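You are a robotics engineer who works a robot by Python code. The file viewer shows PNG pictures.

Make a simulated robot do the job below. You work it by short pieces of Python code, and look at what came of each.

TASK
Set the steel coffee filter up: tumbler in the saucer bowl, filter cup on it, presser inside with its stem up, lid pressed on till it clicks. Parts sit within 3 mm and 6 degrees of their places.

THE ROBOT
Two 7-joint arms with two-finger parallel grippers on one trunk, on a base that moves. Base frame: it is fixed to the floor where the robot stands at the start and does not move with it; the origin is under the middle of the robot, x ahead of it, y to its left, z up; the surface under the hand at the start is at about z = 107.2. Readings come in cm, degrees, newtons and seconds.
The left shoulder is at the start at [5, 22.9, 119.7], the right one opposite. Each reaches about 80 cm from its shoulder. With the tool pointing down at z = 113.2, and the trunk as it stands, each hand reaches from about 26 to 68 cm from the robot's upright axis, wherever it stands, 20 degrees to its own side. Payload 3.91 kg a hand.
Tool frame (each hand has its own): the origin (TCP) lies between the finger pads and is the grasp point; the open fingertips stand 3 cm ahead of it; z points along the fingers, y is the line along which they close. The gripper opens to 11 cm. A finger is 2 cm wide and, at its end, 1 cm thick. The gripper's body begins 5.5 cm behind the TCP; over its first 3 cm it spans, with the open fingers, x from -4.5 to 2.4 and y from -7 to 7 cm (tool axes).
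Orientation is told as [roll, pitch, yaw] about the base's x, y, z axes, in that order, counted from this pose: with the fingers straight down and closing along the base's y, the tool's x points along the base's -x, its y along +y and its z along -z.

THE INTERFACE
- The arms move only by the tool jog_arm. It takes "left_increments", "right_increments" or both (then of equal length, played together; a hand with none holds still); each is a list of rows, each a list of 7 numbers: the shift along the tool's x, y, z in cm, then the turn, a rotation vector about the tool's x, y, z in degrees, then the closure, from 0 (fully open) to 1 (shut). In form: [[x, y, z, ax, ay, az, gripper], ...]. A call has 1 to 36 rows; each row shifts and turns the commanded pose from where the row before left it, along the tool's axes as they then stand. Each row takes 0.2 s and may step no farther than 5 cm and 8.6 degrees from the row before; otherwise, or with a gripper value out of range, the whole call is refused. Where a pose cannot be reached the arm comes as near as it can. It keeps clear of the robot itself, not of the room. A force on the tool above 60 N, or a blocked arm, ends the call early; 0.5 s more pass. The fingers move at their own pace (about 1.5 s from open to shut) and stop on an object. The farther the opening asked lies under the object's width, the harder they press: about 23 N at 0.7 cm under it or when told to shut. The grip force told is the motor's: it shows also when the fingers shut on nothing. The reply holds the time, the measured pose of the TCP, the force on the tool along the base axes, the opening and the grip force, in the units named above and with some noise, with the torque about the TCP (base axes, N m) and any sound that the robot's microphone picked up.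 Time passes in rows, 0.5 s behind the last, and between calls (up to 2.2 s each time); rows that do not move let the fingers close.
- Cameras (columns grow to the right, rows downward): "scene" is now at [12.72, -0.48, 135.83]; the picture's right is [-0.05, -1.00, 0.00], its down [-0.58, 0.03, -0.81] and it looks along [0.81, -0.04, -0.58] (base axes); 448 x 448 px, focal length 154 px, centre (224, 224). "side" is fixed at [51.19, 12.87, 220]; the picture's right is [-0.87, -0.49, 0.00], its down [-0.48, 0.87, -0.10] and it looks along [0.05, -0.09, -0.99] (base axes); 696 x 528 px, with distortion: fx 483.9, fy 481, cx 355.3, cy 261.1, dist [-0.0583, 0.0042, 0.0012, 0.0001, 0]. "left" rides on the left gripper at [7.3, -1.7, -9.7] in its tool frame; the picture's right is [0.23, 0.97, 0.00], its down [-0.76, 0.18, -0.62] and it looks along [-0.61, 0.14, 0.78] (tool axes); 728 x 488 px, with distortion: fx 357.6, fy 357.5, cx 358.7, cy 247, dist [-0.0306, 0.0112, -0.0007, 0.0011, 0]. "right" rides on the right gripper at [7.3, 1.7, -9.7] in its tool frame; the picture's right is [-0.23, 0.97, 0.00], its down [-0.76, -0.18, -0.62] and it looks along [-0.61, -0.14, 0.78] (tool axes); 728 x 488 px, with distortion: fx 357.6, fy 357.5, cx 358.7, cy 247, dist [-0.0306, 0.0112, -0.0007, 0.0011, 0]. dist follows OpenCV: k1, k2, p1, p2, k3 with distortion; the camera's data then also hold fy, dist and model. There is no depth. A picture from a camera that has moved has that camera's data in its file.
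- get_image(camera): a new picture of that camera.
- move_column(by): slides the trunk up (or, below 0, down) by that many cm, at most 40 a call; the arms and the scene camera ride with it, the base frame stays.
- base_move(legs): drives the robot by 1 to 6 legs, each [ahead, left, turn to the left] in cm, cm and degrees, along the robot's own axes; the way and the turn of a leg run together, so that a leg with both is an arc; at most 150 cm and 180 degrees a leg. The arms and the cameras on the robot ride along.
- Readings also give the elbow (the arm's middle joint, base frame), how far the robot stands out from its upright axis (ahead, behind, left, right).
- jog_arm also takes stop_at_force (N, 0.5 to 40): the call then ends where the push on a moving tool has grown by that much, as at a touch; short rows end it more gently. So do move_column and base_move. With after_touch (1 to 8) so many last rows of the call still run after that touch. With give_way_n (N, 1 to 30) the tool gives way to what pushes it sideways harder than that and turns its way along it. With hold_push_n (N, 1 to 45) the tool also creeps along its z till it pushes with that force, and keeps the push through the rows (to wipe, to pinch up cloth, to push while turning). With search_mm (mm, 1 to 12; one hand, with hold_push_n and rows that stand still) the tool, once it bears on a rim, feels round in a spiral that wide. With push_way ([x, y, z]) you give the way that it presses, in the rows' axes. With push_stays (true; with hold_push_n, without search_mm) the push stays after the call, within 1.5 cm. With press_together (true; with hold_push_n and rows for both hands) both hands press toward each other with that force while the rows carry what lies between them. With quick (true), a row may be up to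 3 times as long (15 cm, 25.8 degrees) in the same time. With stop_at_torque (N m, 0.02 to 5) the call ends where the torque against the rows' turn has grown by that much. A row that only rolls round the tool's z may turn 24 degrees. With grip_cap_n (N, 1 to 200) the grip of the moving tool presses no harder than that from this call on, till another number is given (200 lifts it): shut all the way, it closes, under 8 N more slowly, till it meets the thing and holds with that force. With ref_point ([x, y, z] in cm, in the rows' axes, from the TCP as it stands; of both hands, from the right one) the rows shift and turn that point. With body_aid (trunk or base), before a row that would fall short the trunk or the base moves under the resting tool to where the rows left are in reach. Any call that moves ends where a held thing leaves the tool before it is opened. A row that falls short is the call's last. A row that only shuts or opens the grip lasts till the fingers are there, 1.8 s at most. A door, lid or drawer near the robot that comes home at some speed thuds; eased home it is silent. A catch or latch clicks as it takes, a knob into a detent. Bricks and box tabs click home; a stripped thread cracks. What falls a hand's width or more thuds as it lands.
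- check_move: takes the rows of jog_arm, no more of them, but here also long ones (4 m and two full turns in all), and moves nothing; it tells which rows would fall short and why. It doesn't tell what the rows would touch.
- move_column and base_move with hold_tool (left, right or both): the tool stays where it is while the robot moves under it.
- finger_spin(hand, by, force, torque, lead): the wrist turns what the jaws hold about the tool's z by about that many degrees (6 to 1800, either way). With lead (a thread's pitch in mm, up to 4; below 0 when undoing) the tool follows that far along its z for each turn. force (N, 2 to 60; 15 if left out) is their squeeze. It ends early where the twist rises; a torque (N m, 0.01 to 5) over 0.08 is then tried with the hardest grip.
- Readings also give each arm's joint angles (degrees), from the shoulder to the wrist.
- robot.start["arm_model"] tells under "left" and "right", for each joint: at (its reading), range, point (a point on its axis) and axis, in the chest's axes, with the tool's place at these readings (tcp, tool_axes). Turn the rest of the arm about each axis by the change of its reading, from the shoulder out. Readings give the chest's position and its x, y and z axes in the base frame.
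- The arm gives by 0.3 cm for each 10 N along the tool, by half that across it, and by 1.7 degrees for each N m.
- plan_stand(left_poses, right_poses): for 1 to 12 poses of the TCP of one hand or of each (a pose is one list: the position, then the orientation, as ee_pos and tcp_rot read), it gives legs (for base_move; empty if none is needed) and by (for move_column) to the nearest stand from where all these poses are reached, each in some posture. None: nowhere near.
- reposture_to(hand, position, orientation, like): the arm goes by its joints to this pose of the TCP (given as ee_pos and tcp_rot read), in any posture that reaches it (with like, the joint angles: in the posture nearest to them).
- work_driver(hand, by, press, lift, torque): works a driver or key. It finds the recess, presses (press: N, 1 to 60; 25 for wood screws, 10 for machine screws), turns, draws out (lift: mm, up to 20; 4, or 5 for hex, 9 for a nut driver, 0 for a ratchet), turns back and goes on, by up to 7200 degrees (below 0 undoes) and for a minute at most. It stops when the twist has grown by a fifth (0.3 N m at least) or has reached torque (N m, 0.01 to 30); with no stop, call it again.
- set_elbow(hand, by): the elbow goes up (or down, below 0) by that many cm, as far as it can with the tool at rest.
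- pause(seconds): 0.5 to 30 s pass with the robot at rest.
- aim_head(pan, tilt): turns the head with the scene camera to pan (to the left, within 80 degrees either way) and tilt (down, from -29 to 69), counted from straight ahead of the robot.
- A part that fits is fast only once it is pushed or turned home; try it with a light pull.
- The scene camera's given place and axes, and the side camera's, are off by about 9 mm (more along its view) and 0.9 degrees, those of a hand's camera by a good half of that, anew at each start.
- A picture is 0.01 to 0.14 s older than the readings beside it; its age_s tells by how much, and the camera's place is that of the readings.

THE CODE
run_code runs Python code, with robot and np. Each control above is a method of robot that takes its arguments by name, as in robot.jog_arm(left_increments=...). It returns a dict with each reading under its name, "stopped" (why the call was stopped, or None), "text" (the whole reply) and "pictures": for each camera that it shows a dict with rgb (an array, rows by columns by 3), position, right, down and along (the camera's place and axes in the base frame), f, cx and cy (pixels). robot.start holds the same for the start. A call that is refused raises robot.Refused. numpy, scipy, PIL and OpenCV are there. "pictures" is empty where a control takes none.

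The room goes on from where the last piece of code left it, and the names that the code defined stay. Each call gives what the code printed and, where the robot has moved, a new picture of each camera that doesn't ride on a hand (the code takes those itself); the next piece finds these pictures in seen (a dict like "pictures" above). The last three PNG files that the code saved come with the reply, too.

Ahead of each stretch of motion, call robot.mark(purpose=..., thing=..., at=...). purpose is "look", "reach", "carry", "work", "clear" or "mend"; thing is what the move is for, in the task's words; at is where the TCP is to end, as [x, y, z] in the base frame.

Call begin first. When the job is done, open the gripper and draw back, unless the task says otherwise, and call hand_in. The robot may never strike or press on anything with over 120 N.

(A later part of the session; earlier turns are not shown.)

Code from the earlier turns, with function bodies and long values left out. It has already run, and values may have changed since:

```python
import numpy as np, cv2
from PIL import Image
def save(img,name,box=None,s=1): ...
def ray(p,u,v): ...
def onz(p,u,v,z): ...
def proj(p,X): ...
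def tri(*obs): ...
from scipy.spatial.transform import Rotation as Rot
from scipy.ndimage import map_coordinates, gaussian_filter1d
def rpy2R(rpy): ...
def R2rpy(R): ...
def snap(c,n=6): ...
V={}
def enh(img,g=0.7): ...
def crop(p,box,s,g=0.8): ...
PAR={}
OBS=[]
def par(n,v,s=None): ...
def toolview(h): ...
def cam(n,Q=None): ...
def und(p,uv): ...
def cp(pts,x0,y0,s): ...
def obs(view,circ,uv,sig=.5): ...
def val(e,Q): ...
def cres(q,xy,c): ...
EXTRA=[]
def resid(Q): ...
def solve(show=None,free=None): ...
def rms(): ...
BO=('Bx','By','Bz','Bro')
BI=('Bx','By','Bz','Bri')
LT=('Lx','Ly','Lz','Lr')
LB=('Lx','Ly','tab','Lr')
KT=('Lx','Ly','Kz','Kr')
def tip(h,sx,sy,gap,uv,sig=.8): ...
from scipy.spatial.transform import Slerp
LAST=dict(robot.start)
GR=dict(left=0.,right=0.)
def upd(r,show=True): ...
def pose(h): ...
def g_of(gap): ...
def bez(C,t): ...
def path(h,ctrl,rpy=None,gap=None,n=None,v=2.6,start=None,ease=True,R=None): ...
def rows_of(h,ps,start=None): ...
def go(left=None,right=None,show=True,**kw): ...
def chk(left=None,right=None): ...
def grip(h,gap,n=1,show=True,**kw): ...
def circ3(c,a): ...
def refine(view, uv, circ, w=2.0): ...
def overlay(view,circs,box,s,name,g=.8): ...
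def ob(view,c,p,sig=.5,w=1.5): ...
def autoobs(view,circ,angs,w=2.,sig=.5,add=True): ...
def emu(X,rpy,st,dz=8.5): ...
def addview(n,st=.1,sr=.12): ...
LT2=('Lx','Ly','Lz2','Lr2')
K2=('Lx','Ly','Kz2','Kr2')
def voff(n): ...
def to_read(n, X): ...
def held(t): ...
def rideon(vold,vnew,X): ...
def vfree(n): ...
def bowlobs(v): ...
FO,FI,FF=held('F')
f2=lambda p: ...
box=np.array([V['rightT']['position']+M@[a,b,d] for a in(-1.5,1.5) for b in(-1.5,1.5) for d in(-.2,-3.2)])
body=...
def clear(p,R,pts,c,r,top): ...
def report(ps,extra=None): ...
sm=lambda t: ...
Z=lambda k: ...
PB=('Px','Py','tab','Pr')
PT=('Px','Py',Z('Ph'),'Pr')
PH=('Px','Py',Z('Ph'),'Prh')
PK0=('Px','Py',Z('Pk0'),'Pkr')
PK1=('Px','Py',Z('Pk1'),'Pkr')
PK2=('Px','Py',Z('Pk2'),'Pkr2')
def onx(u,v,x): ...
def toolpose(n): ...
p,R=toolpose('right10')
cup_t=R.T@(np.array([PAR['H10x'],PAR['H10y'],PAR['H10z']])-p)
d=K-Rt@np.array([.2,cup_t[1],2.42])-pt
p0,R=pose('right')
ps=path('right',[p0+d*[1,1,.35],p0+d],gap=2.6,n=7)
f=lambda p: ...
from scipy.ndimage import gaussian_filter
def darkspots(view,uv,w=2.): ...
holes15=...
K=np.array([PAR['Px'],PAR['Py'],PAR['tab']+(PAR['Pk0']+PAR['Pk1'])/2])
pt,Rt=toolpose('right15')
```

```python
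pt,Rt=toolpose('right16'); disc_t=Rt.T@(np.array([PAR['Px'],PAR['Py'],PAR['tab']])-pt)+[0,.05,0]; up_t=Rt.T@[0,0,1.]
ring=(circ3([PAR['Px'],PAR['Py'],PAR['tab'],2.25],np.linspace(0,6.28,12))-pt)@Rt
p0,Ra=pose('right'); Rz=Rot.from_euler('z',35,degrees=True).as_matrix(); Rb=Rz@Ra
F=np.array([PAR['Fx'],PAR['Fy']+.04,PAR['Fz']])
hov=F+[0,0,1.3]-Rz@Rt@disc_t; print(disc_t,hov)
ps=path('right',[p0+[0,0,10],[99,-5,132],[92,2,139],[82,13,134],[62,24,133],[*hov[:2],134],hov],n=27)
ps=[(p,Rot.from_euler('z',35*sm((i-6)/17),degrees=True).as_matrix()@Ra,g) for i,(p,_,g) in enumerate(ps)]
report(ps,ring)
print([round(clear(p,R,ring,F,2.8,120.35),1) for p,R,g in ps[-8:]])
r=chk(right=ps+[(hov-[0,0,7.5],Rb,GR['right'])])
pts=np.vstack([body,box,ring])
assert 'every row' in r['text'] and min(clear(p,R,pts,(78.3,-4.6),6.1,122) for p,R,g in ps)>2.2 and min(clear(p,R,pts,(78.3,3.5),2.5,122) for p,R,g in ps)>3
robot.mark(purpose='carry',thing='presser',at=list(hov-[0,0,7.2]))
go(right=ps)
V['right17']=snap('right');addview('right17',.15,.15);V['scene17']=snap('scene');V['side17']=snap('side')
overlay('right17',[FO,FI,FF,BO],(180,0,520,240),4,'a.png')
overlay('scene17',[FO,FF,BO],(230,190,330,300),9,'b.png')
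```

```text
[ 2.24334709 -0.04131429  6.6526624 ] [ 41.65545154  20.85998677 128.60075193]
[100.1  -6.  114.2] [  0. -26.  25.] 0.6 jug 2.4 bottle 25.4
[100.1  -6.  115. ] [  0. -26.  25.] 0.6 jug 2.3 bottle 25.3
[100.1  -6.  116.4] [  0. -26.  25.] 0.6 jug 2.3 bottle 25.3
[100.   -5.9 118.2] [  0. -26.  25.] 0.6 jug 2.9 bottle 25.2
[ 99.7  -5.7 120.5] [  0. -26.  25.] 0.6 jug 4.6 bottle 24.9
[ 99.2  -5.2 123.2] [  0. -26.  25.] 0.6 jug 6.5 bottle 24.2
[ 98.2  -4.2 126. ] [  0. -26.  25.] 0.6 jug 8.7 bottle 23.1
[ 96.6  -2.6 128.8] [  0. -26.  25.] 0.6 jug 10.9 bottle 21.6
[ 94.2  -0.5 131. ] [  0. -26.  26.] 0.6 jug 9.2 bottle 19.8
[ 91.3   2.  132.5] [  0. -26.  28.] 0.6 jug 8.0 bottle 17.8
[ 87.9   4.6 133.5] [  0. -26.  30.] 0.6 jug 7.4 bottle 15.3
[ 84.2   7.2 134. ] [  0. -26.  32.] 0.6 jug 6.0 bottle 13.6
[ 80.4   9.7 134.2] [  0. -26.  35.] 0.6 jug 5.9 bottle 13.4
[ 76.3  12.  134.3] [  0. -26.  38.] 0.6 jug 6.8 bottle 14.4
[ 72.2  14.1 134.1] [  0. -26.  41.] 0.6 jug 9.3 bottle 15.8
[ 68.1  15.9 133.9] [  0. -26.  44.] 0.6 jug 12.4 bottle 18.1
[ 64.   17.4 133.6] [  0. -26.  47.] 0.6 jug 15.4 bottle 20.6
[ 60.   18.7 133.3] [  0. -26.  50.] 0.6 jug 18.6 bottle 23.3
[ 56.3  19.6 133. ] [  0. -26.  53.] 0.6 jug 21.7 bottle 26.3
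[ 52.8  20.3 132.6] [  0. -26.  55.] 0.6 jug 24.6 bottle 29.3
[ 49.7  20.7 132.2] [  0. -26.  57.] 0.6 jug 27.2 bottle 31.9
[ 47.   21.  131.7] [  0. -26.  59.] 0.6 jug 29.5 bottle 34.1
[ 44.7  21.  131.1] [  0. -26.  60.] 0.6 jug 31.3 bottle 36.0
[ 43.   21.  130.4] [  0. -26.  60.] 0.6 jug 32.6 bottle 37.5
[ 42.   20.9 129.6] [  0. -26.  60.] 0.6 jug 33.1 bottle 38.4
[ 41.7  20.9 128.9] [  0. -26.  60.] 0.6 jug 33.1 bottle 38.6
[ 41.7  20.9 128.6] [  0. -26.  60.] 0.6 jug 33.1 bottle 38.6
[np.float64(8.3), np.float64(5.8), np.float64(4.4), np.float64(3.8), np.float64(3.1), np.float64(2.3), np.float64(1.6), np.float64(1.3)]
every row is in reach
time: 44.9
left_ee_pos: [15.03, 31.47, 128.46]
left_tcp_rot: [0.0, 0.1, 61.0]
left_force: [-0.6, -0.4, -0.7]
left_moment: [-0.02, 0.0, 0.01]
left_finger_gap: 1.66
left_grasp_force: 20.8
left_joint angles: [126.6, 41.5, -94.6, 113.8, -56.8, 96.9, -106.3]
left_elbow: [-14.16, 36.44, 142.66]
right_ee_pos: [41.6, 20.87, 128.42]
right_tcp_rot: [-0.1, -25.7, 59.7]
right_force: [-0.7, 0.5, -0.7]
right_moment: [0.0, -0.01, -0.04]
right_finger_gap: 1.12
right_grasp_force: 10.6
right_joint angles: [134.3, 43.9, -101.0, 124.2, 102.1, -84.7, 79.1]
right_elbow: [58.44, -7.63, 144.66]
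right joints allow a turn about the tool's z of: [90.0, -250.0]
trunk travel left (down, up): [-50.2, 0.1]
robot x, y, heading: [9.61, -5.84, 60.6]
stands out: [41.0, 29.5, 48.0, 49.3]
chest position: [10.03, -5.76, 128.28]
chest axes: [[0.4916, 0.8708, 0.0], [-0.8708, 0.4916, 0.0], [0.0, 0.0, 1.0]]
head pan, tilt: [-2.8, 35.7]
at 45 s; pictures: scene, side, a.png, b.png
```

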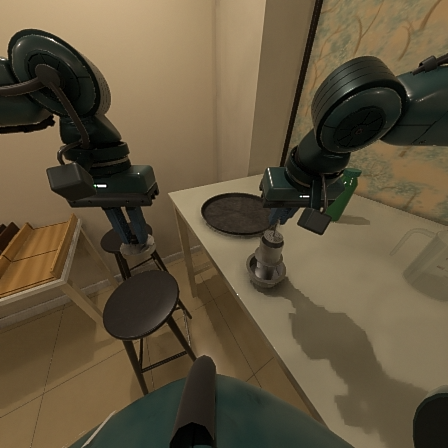

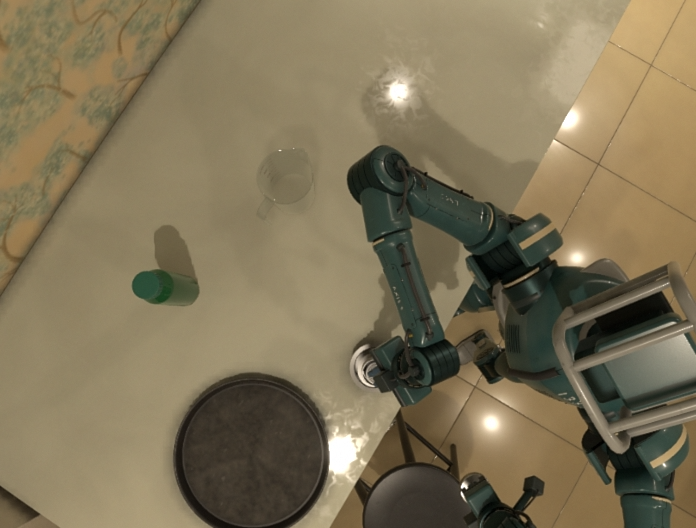

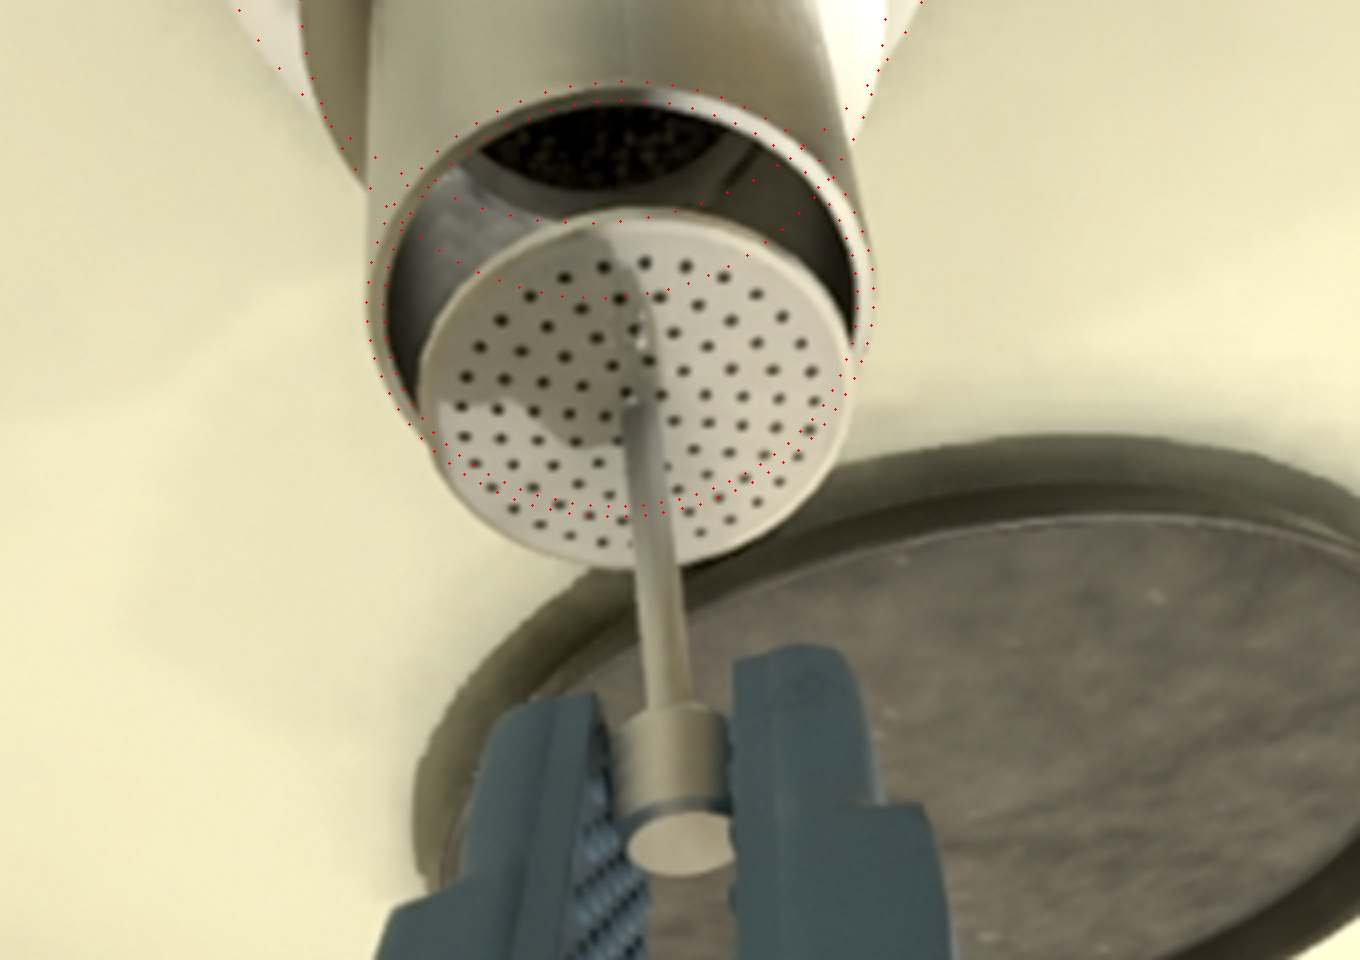

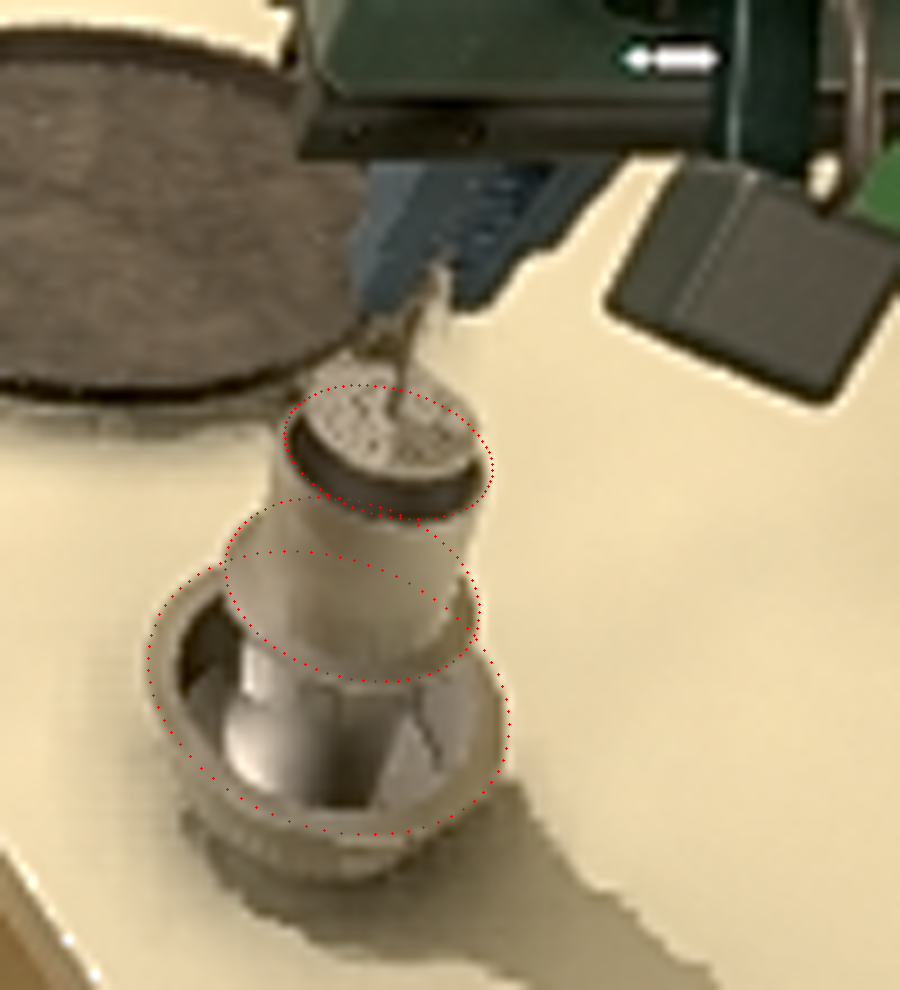

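```python
f=lambda p:cp(p,180,0,4)
ob('right17',FI,f([(386,305),(393,255),(500,137),(555,111),(620,103),(690,112),(760,143),(820,197),(850,260),(855,305),(392,355),(405,390)]),.4,1.2)
ob('right17',FO,f([(367,320),(378,375),(400,415),(874,290),(868,345)]),.5,1.2)
ob('right17',FF,f([(300,15),(306,65),(325,120),(348,160)]),.6,1.5)
h17=darkspots('right17',holes15+[1.5,-.3],1.5)
for n,v in dict(Qx=42.2,Qy=21.6,Qz=121.5,Qkx=42.2,Qky=21.6).items(): par(n,v,1)
ZQ=lambda k:(lambda Q:Q['Qz']+Q[k])
QH=('Qx','Qy',ZQ('Ph'),'Prh');QT=('Qx','Qy',ZQ('Ph'),'Pr');QK2=('Qkx','Qky',ZQ('Pk2'),'Pkr2');QK0=('Qkx','Qky',ZQ('Pk0'),'Pkr')
obs('right17',QH,h17,.25)
ob('right17',QK2,f([(627,848),(645,821),(685,811),(720,818),(680,876),(645,868)]),.6,1)
ob('right17',QK0,f([(632,718),(705,707),(722,716)]),.6,1)
solve(show=['Q','F','B','S','Cr']);print(voff('right17'))
print('by grasp',rideon('right16','right17',[PAR['Px'],PAR['Py'],PAR['tab']]))
overlay('right17',[FO,FI,FF,QH,QT,QK2,QK0],(250,0,420,230),5,'a.png')
```

```text
cost 227.6 1043
Bx=42.11±0.05, By=21.63±0.05, Bz=110.92±0.08, Bro=5.42±0.02, Bri=4.49±0.01, Brf=4.24±0.03, Cri=2.53±0.02, Crf=3.60±0.02, Cro=2.71±0.02, Sx=42.09±0.05, Sy=21.65±0.05, Sz=114.89±0.09, Sbx=42.10±0.06, Sby=21.68±0.05, Fx=42.13±0.07, Fy=21.60±0.06, Fz=120.34±0.10, Ffx=42.15±0.06, Ffy=21.66±0.06, Qx=42.00±0.08, Qy=21.56±0.09, Qz=121.58±0.13, Qkx=42.02±0.08, Qky=21.57±0.10
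(array([-0.01568999, -0.06254144, -0.00088869]), array([ 0.18069539,  0.08899329, -0.00426664]))
by grasp [ 41.94999815  21.50503834 121.63192131]
at 45 s; pictures: a.png
```

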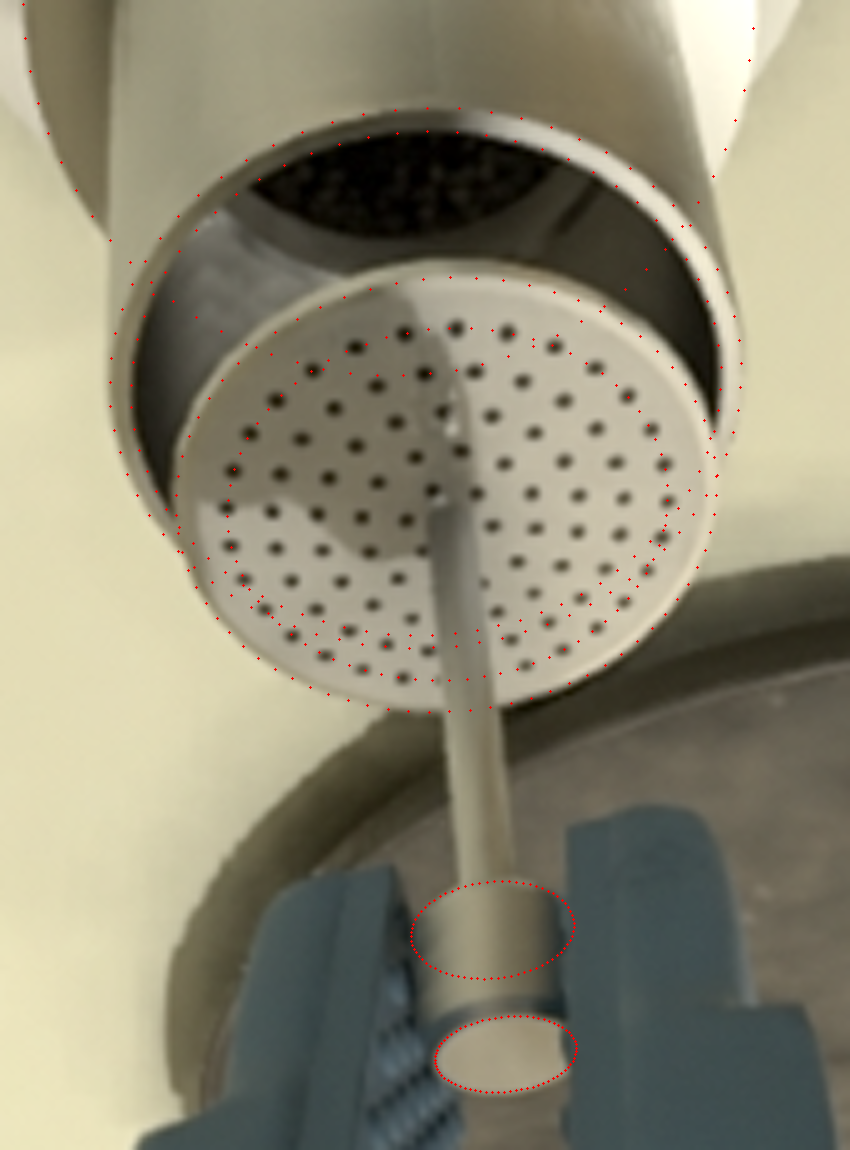

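```python
p0,R=pose('right');e=np.array([(PAR['Fx']+PAR['Ffx'])/2-PAR['Qx'],(PAR['Fy']+PAR['Ffy'])/2-PAR['Qy']])
go(right=[(p0+[*e,-z],R,GR['right']) for z in (.3,.8,1.3,1.8,2.3,2.8,3.3,3.8,4.3,4.8,5.25,5.6)],stop_at_force=2.5,show=False)
print(LAST['stopped'],pose('right')[0],LAST['right_tcp_rot'],LAST['right_force'])
V['right18']=snap('right');addview('right18',.15,.15)
Xk=rideon('right17','right18',[val(x,PAR) for x in QK2[:3]])
overlay('right18',[FO,FI,FF,BO,BI,(*Xk,'Pkr2')],(200,0,500,260),4,'a.png')
```

```text
None [ 41.87  21.08 122.96] [-0.1, -25.7, 59.8] [-0.1, 0.5, -0.2]
at 48 s; pictures: scene, side, a.png
```

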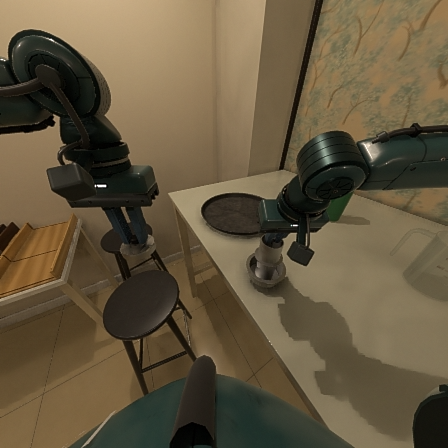

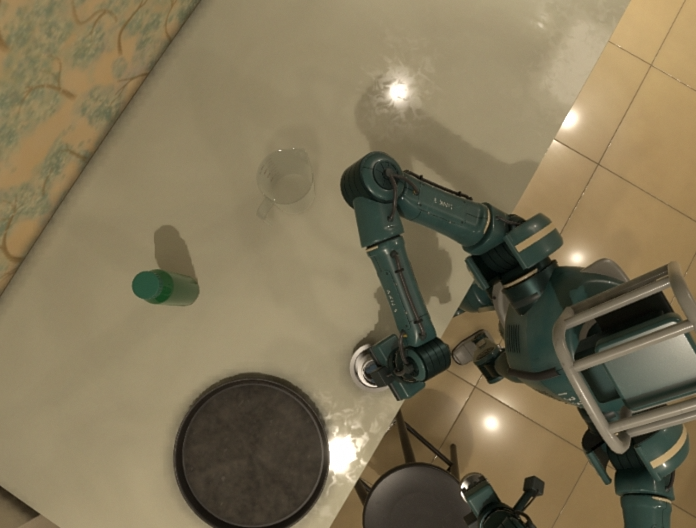

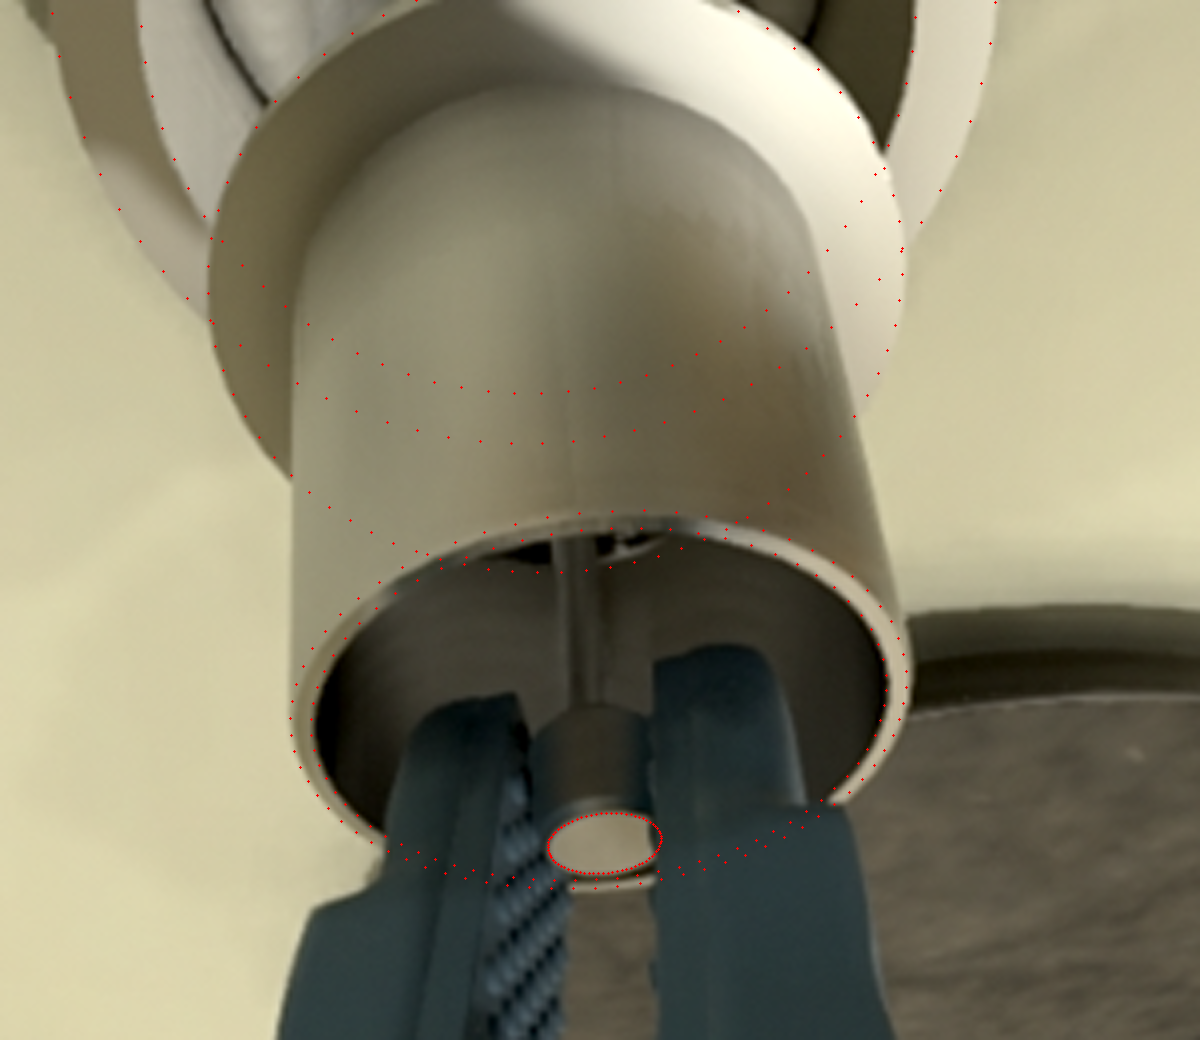

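```python
f=lambda p:cp(p,200,0,4)
ob('right18',FI,f([(314,720),(330,668),(375,615),(450,568),(690,534),(770,552),(835,590),(875,640),(889,690),(872,752),(845,786),(322,768),(350,812),(610,879)]),.4,1.5)
ob('right18',FO,f([(290,720),(300,778),(335,826),(914,680),(900,740),(870,783),(610,892)]),.5,1.5)
ob('right18',FF,f([(208,280),(222,190),(255,125),(300,73),(360,30),(215,350),(240,412),(275,462),(780,32),(830,78),(870,130),(905,280),(892,355)]),.6,1.5)
ob('right18',BO,f([(85,145),(120,220),(170,288),(995,30),(975,115),(940,195)]),.6,1.5)
ob('right18',BI,f([(140,30),(152,105),(180,180),(915,25),(903,100)]),.6,1.5)
solve(show=['Q','F','B','S','Cr']);print(voff('right18'))
Xd=rideon('right17','right18',[PAR['Qx'],PAR['Qy'],PAR['Qz']]);Xk=rideon('right17','right18',[val(x,PAR) for x in QK2[:3]])
print(Xd,Xk,'by grasp',rideon('right16','right18',[PAR['Px'],PAR['Py'],PAR['tab']]))
```

```text
cost 249.8 1094
Bx=42.10±0.05, By=21.63±0.05, Bz=110.94±0.08, Bro=5.42±0.02, Bri=4.48±0.01, Brf=4.25±0.03, Cri=2.54±0.01, Crf=3.62±0.02, Cro=2.72±0.02, Sx=42.09±0.05, Sy=21.65±0.05, Sz=114.91±0.09, Sbx=42.09±0.06, Sby=21.67±0.05, Fx=42.16±0.06, Fy=21.63±0.06, Fz=120.29±0.09, Ffx=42.16±0.06, Ffy=21.67±0.06, Qx=42.01±0.07, Qy=21.56±0.08, Qz=121.57±0.12, Qkx=42.02±0.08, Qky=21.58±0.09
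(array([ 0.04397328, -0.00404943, -0.09551027]), array([ 0.13538759,  0.07797801, -0.00755906]))
[ 42.34594606  21.70247331 115.95125679] [ 42.35904291  21.71578834 121.26512246] by grasp [ 42.28677628  21.66022573 116.00585373]
at 48 s; pictures: none, as the robot has not moved
```

```python
p0,R=pose('right');e=np.array([-.15,-.03])
go(right=[(p0+[*e,-z],R,GR['right']) for z in (.15,.35,.55,.75,.95,1.1,1.25,1.38,1.5,1.6,1.7,1.8)],stop_at_force=2,show=False)
print(LAST['stopped'],pose('right')[0],LAST['right_tcp_rot'],LAST['right_force'],LAST['right_finger_gap'],[l for l in LAST['text'].split('\n') if 'sound' in l or 'heard' in l])
V['right19']=snap('right');addview('right19',.15,.15)
Xk=rideon('right17','right19',[val(x,PAR) for x in QK2[:3]])
overlay('right19',[FO,FI,FF,BO,BI,(*Xk,'Pkr2')],(200,0,500,280),4,'a.png')
```

```text
stopped in row 10 (right hand): the force on the tool changed by as much as was asked; the commanded pose now lies on the row's line, as far along as the tool got [ 41.73  21.04 121.39] [0.0, -25.7, 59.8] [-0.2, -0.3, -0.1] 1.12 []
at 50 s; pictures: scene, side, a.png
```

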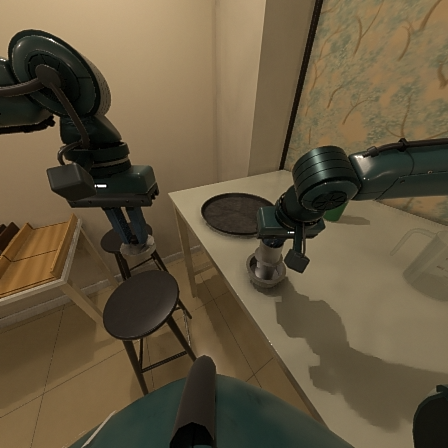

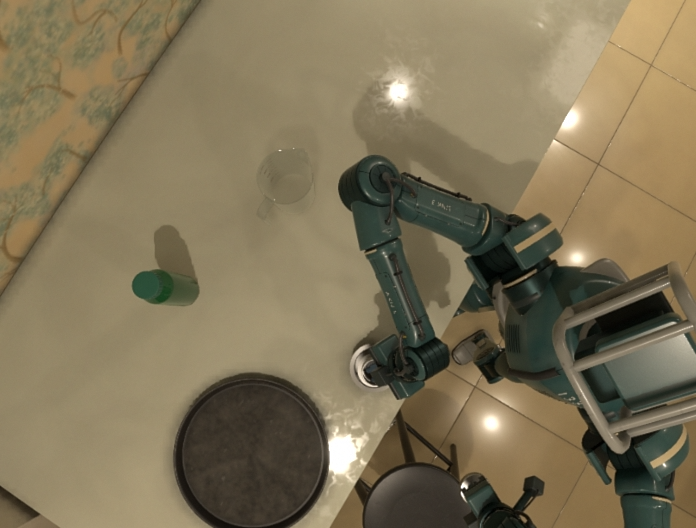

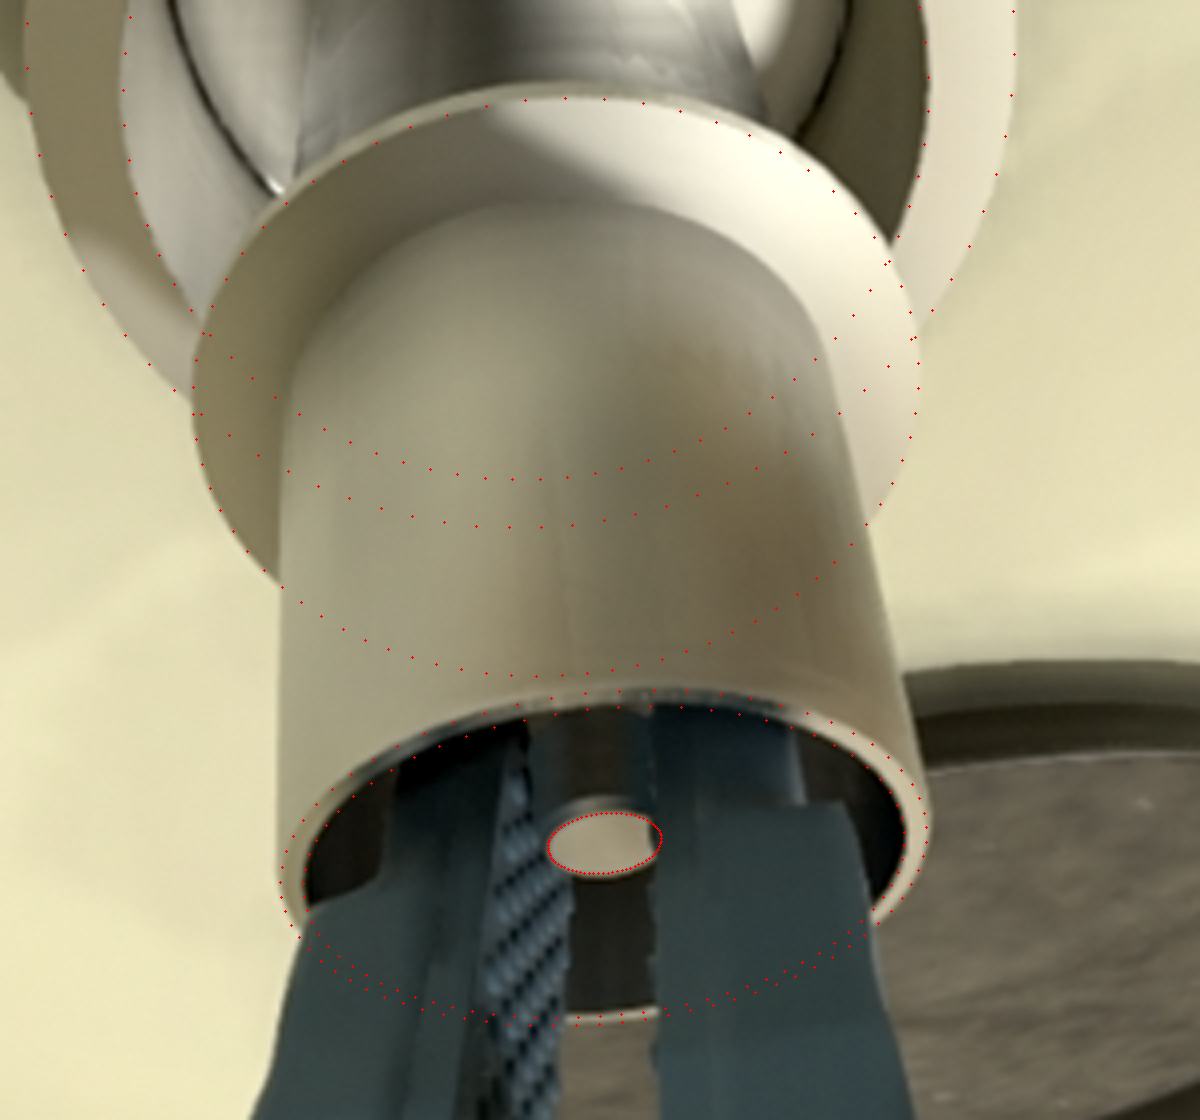

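```python
f=lambda p:cp(p,200,0,4)
def cupobs19(v,FI=FI,FO=FO,FF=FF):
    ob(v,FI,f([(303,885),(315,840),(350,797),(440,740),(500,718),(830,741),(875,771),(900,806),(906,835),(893,880),(610,1012)]),.4,1.5)
    ob(v,FO,f([(278,880),(290,922),(931,825),(918,880),(895,910),(610,1023)]),.5,1.5)
    ob(v,FF,f([(191,410),(200,465),(225,525),(260,567),(205,330),(240,257),(921,380),(910,450),(888,500),(905,285)]),.6,1.5)
    ob(v,BO,f([(50,195),(80,270),(120,335),(170,388),(1017,50),(1000,165),(965,265)]),.6,1.5)
    ob(v,BI,f([(120,90),(135,195),(170,282),(929,100),(915,190)]),.6,1.5)
cupobs19('right19')
solve(show=['F','B','S','Cr','Cz','tab']);print(voff('right19'))
Xd=rideon('right17','right19',[PAR['Qx'],PAR['Qy'],PAR['Qz']]);Xk=rideon('right17','right19',[val(x,PAR) for x in QK2[:3]])
print(Xd,Xk,'cup underside',PAR['Fz']-PAR['Cz']+PAR['tab'])
pt,Rt=toolpose('right19')
for gap in (1.12,1.5,1.6,1.8):
    out=[]
    for sx in(1,-1):
        for sy in(1,-1):
            X=pt+np.array([[sx*1.,sy*(gap/2+1.02),z] for z in np.linspace(0,3,61)])@Rt.T;X=X[X[:,2]<PAR['Fz']]
            out.append(round(PAR['Cri']-np.max(np.hypot(X[:,0]-PAR['Fx'],X[:,1]-PAR['Fy'])),2))
    print(gap,out)
```

```text
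cost 255.1 1139
tab=107.16±0.08, Bx=42.10±0.05, By=21.62±0.05, Bz=110.94±0.08, Bro=5.42±0.02, Bri=4.48±0.01, Brf=4.25±0.03, Cz=113.22±0.09, Cri=2.54±0.01, Crf=3.62±0.02, Czf=108.04±0.10, Cro=2.72±0.01, Sx=42.09±0.05, Sy=21.64±0.05, Sz=114.91±0.08, Sbx=42.09±0.06, Sby=21.67±0.05, Fx=42.16±0.06, Fy=21.64±0.06, Fz=120.27±0.08, Ffx=42.16±0.06, Ffy=21.68±0.06
(array([0.03172373, 0.03184732, 0.00205803]), array([-0.02279821,  0.0443824 , -0.00117833]))
[ 42.17773889  21.69128159 114.4727588 ] [ 42.20292839  21.71084558 119.78550112] cup underside 114.20055299735824
1.12 [np.float64(0.41), np.float64(0.5), np.float64(0.4), np.float64(0.49)]
1.5 [np.float64(0.27), np.float64(0.35), np.float64(0.25), np.float64(0.34)]
1.6 [np.float64(0.22), np.float64(0.31), np.float64(0.21), np.float64(0.3)]
1.8 [np.float64(0.14), np.float64(0.23), np.float64(0.13), np.float64(0.22)]
at 50 s; pictures: none, as the robot has not moved
```

```python
robot.mark(purpose='clear',thing='presser',at=[63,14,129])
grip('right',1.62,show=False);print(LAST['right_finger_gap'],LAST['right_grasp_force'],LAST['right_force'])
V['right20']=snap('right');addview('right20',.15,.15)
for a,b in zip(vfree('right20'),vfree('right19')): PAR[a]=PAR[b]
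overlay('right20',[FO,FI,FF,BO,BI,(*Xk,'Pkr2')],(200,0,500,280),4,'a.png')
```

```text
1.6 0.0 [0.7, -0.2, -0.2]
at 51 s; pictures: scene, side, a.png
```

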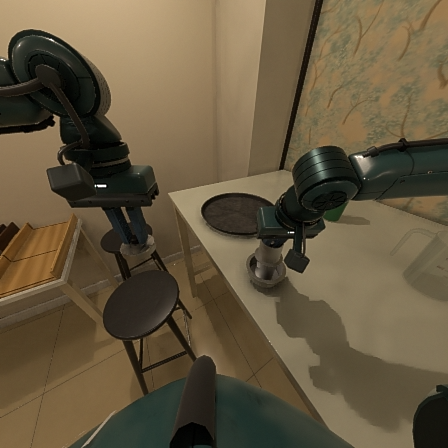

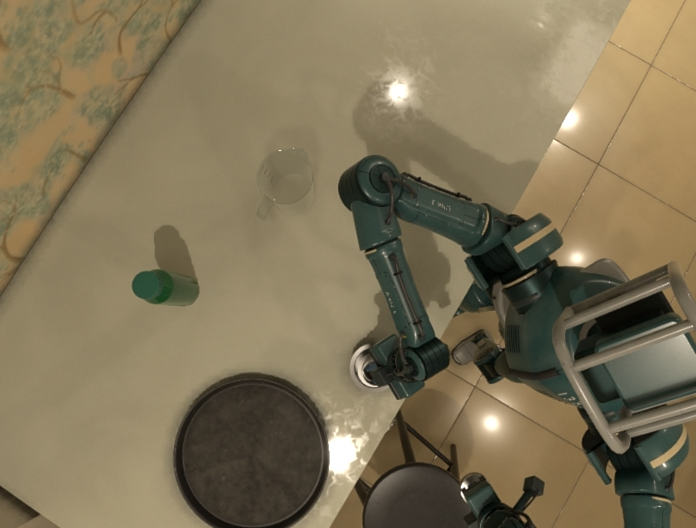

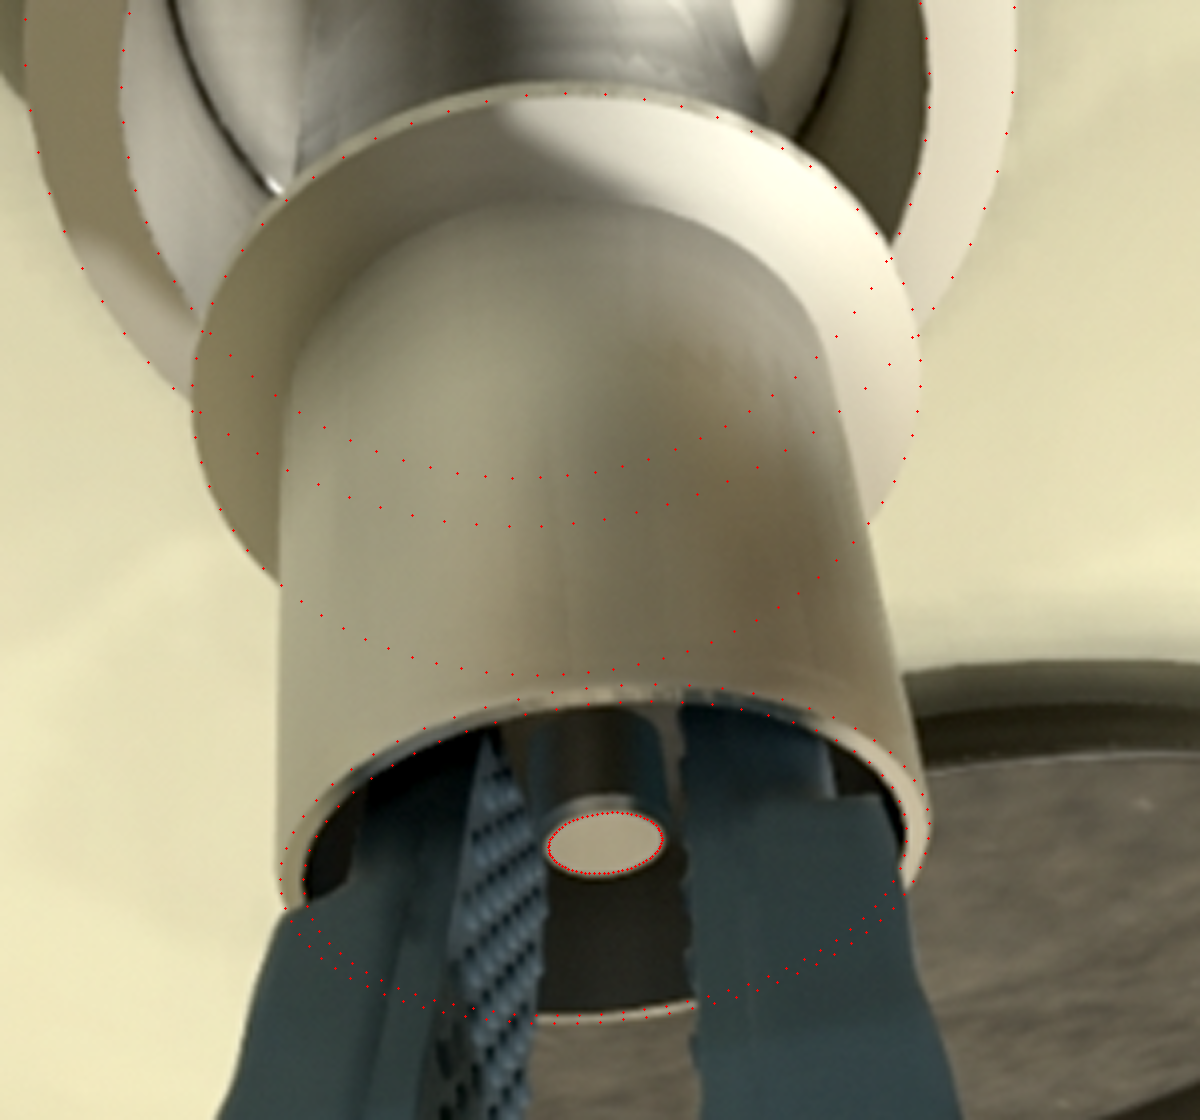

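```python
p0,Ra=pose('right');g0=GR['right'];Rb=rpy2R([0,-20,45])
ps=[(p0+[0,0,z],Ra,g0) for z in(.4,1.1,2.1,3.4,4.9)]
st_=(ps[-1][0],Ra)
C=[st_[0],[*p0[:2],130.5],[50,20,130.5],[63,14,130]]
raw=path('right',C[1:],n=200,start=st_,ease=False)
sl=Slerp([0,1],Rot.from_matrix([Ra,Rb]))
for k in (.07,.16,.27,.40,.54,.68,.8,.9,.97,1):
    ps.append((raw[int(k*200)-1][0],sl(sm(k)).as_matrix(),g0*(1-np.clip((k-.07)/.93,0,1))))
r=chk(right=ps); assert 'every row' in r['text']
go(right=ps)
V['side21']=snap('side');V['scene21']=snap('scene');V['right21']=snap('right');V['left21']=snap('left')
Image.fromarray(np.hstack([crop(V['side21'],(345,335,405,395),12,.6),crop(V['scene21'],(240,230,300,290),12,.7)])).save('a.png')
overlay('right21',[FO,FF,BO],(364,0,728,300),3,'b.png')
```

```text
every row is in reach
time: 54.4
left_ee_pos: [15.02, 31.48, 128.45]
left_tcp_rot: [0.0, 0.1, 61.0]
left_force: [-0.8, 0.1, 0.0]
left_moment: [0.0, 0.01, 0.01]
left_finger_gap: 1.66
left_grasp_force: 19.5
left_joint angles: [126.6, 41.5, -94.7, 113.8, -56.8, 96.9, -106.3]
left_elbow: [-14.16, 36.44, 142.66]
right_ee_pos: [63.02, 13.97, 130.08]
right_tcp_rot: [0.3, -20.2, 45.2]
right_force: [-0.6, 0.7, -1.9]
right_moment: [0.02, -0.01, -0.03]
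right_finger_gap: 11.04
right_grasp_force: 0.0
right_joint angles: [134.2, 69.3, -105.1, 107.2, 96.5, -98.1, 51.3]
right_elbow: [62.35, -18.27, 136.57]
right joints allow a turn about the tool's z of: [120.0, -220.0]
trunk travel left (down, up): [-50.2, 0.1]
robot x, y, heading: [9.61, -5.84, 60.6]
stands out: [46.9, 29.5, 48.0, 57.8]
chest position: [10.03, -5.76, 128.31]
chest axes: [[0.4916, 0.8708, -0.0001], [-0.8708, 0.4916, 0.0], [0.0, 0.0001, 1.0]]
head pan, tilt: [-2.8, 35.7]
at 54 s; pictures: scene, side, a.png, b.png
```

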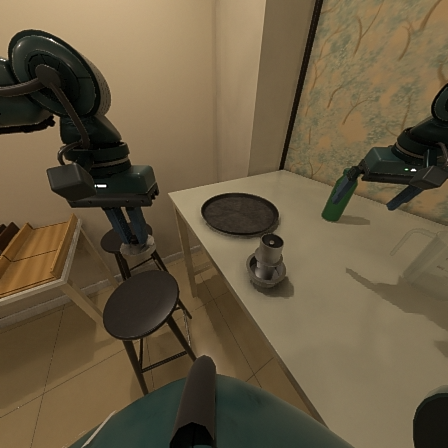

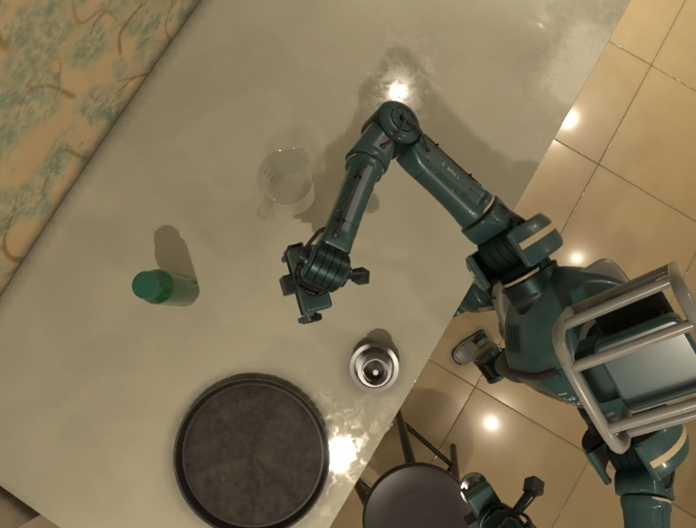

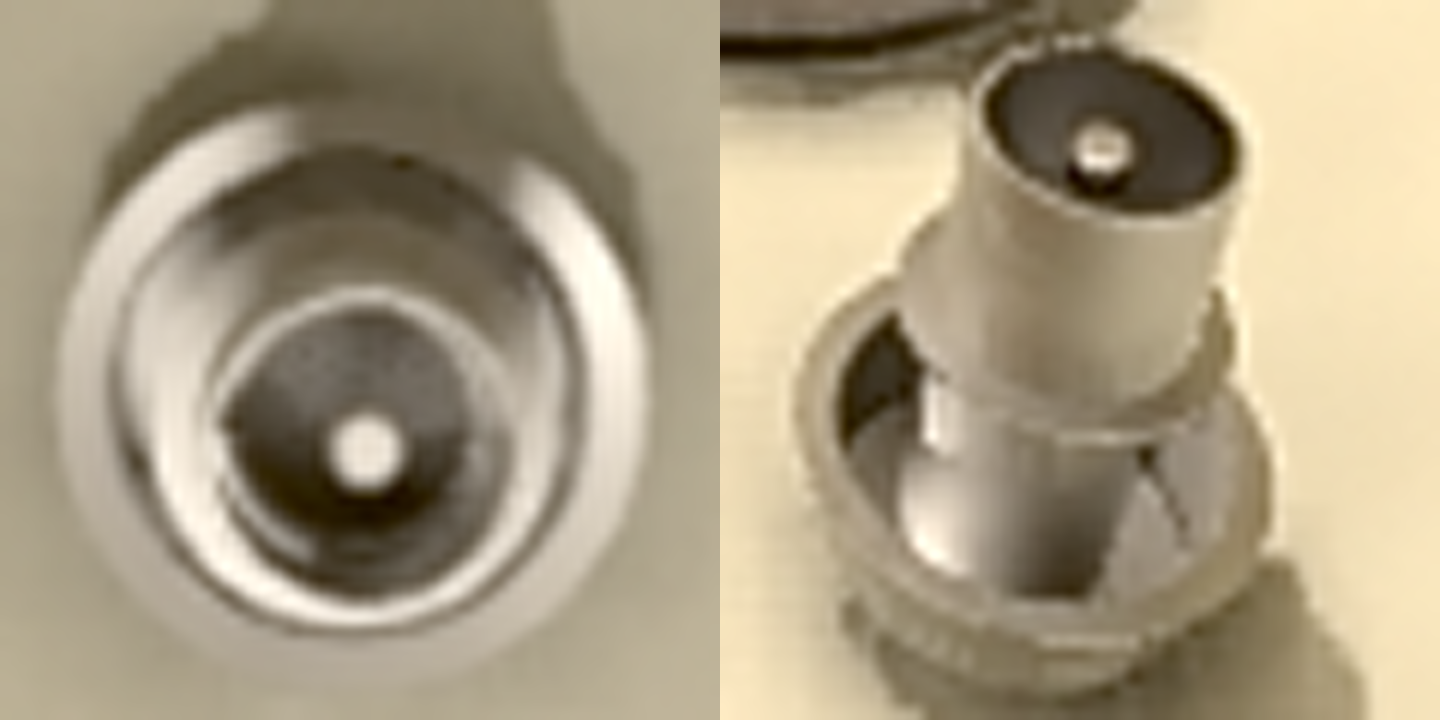

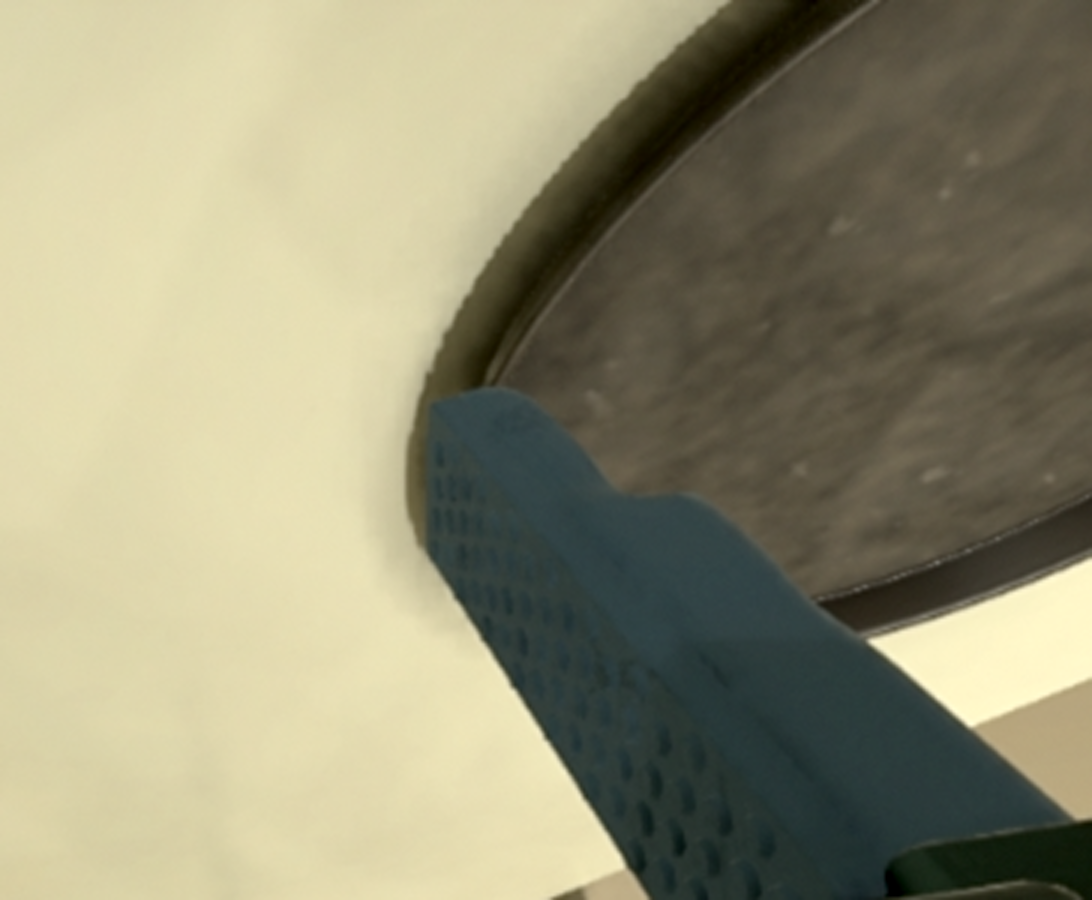

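```python
OBS[:]=[o for o in OBS if o['view']!='left9']
par('L9x',42.95,.15);par('L9y',-11.2,.3)
EXTRA.append(lambda Q:(Q['L9x']-Q['Lx'])/.05)
sub=lambda c,x,y:(x,y,c[2],c[3])
f=lambda p:cp(p,260,80,6)
lidpts={LB:f([(300,232),(420,170),(555,147),(690,170),(800,228),(880,305)]),LT:f([(330,259),(430,221),(555,203),(680,221),(780,262),(141,590),(981,590),(968,700)]),LT2:f([(250,354),(340,289),(440,249),(555,235),(670,252),(770,294),(540,966)]),K2:f([(452,770),(485,712),(555,688),(630,712),(556,867),(490,845)]),KT:f([(500,652),(555,641)])}
for c,p in lidpts.items(): ob('left9',sub(c,'L9x','L9y'),p,.5,1)
solve(show=['L','K','left_']);print(voff('left9'))
pt,Rt=toolpose('left9');lid_t=Rt.T@(np.array([PAR['L9x'],PAR['L9y'],PAR['tab']])-pt);print(lid_t,R2rpy(Rt))
a=np.linspace(0,2*np.pi,72,endpoint=False)
def lidcircs(v): return [np.array([rideon('left9',v,X) for X in circ3([val(e,PAR) for e in sub(c,'L9x','L9y')],a)]) for c in (LB,LT,LT2,K2)]
overlay('left9',lidcircs('left9'),(270,90,440,260),6,'a.png')
overlay('left21',lidcircs('left21'),(270,90,440,260),6,'b.png')
```

```text
cost 265.8 1168
left_t0=0.20±0.03, left_r0=-0.16±0.11, left_t1=-0.10±0.04, left_r1=0.12±0.11, left_t2=0.08±0.06, left_r2=0.52±0.09, Lx=43.00±0.05, Ly=-11.24±0.05, Lz=108.23±0.08, Lr=2.98±0.01, Kz=109.97±0.08, Kr=0.89±0.01, Lz2=108.49±0.08, Lr2=2.88±0.01, Kz0=108.94±0.11, Kr0=0.83±0.03, Kz2=110.21±0.08, Kr2=0.70±0.01, L9x=42.98±0.06, L9y=-11.23±0.10
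(array([0.04440484, 0.00315033, 0.01931891]), array([-0.03638808, -0.10088145, -0.00105387]))
[ 0.08803496 -0.00662693  5.0122724 ] [-0.01605045  0.00572684 -0.00628673]
at 54 s; pictures: a.png, b.png
```

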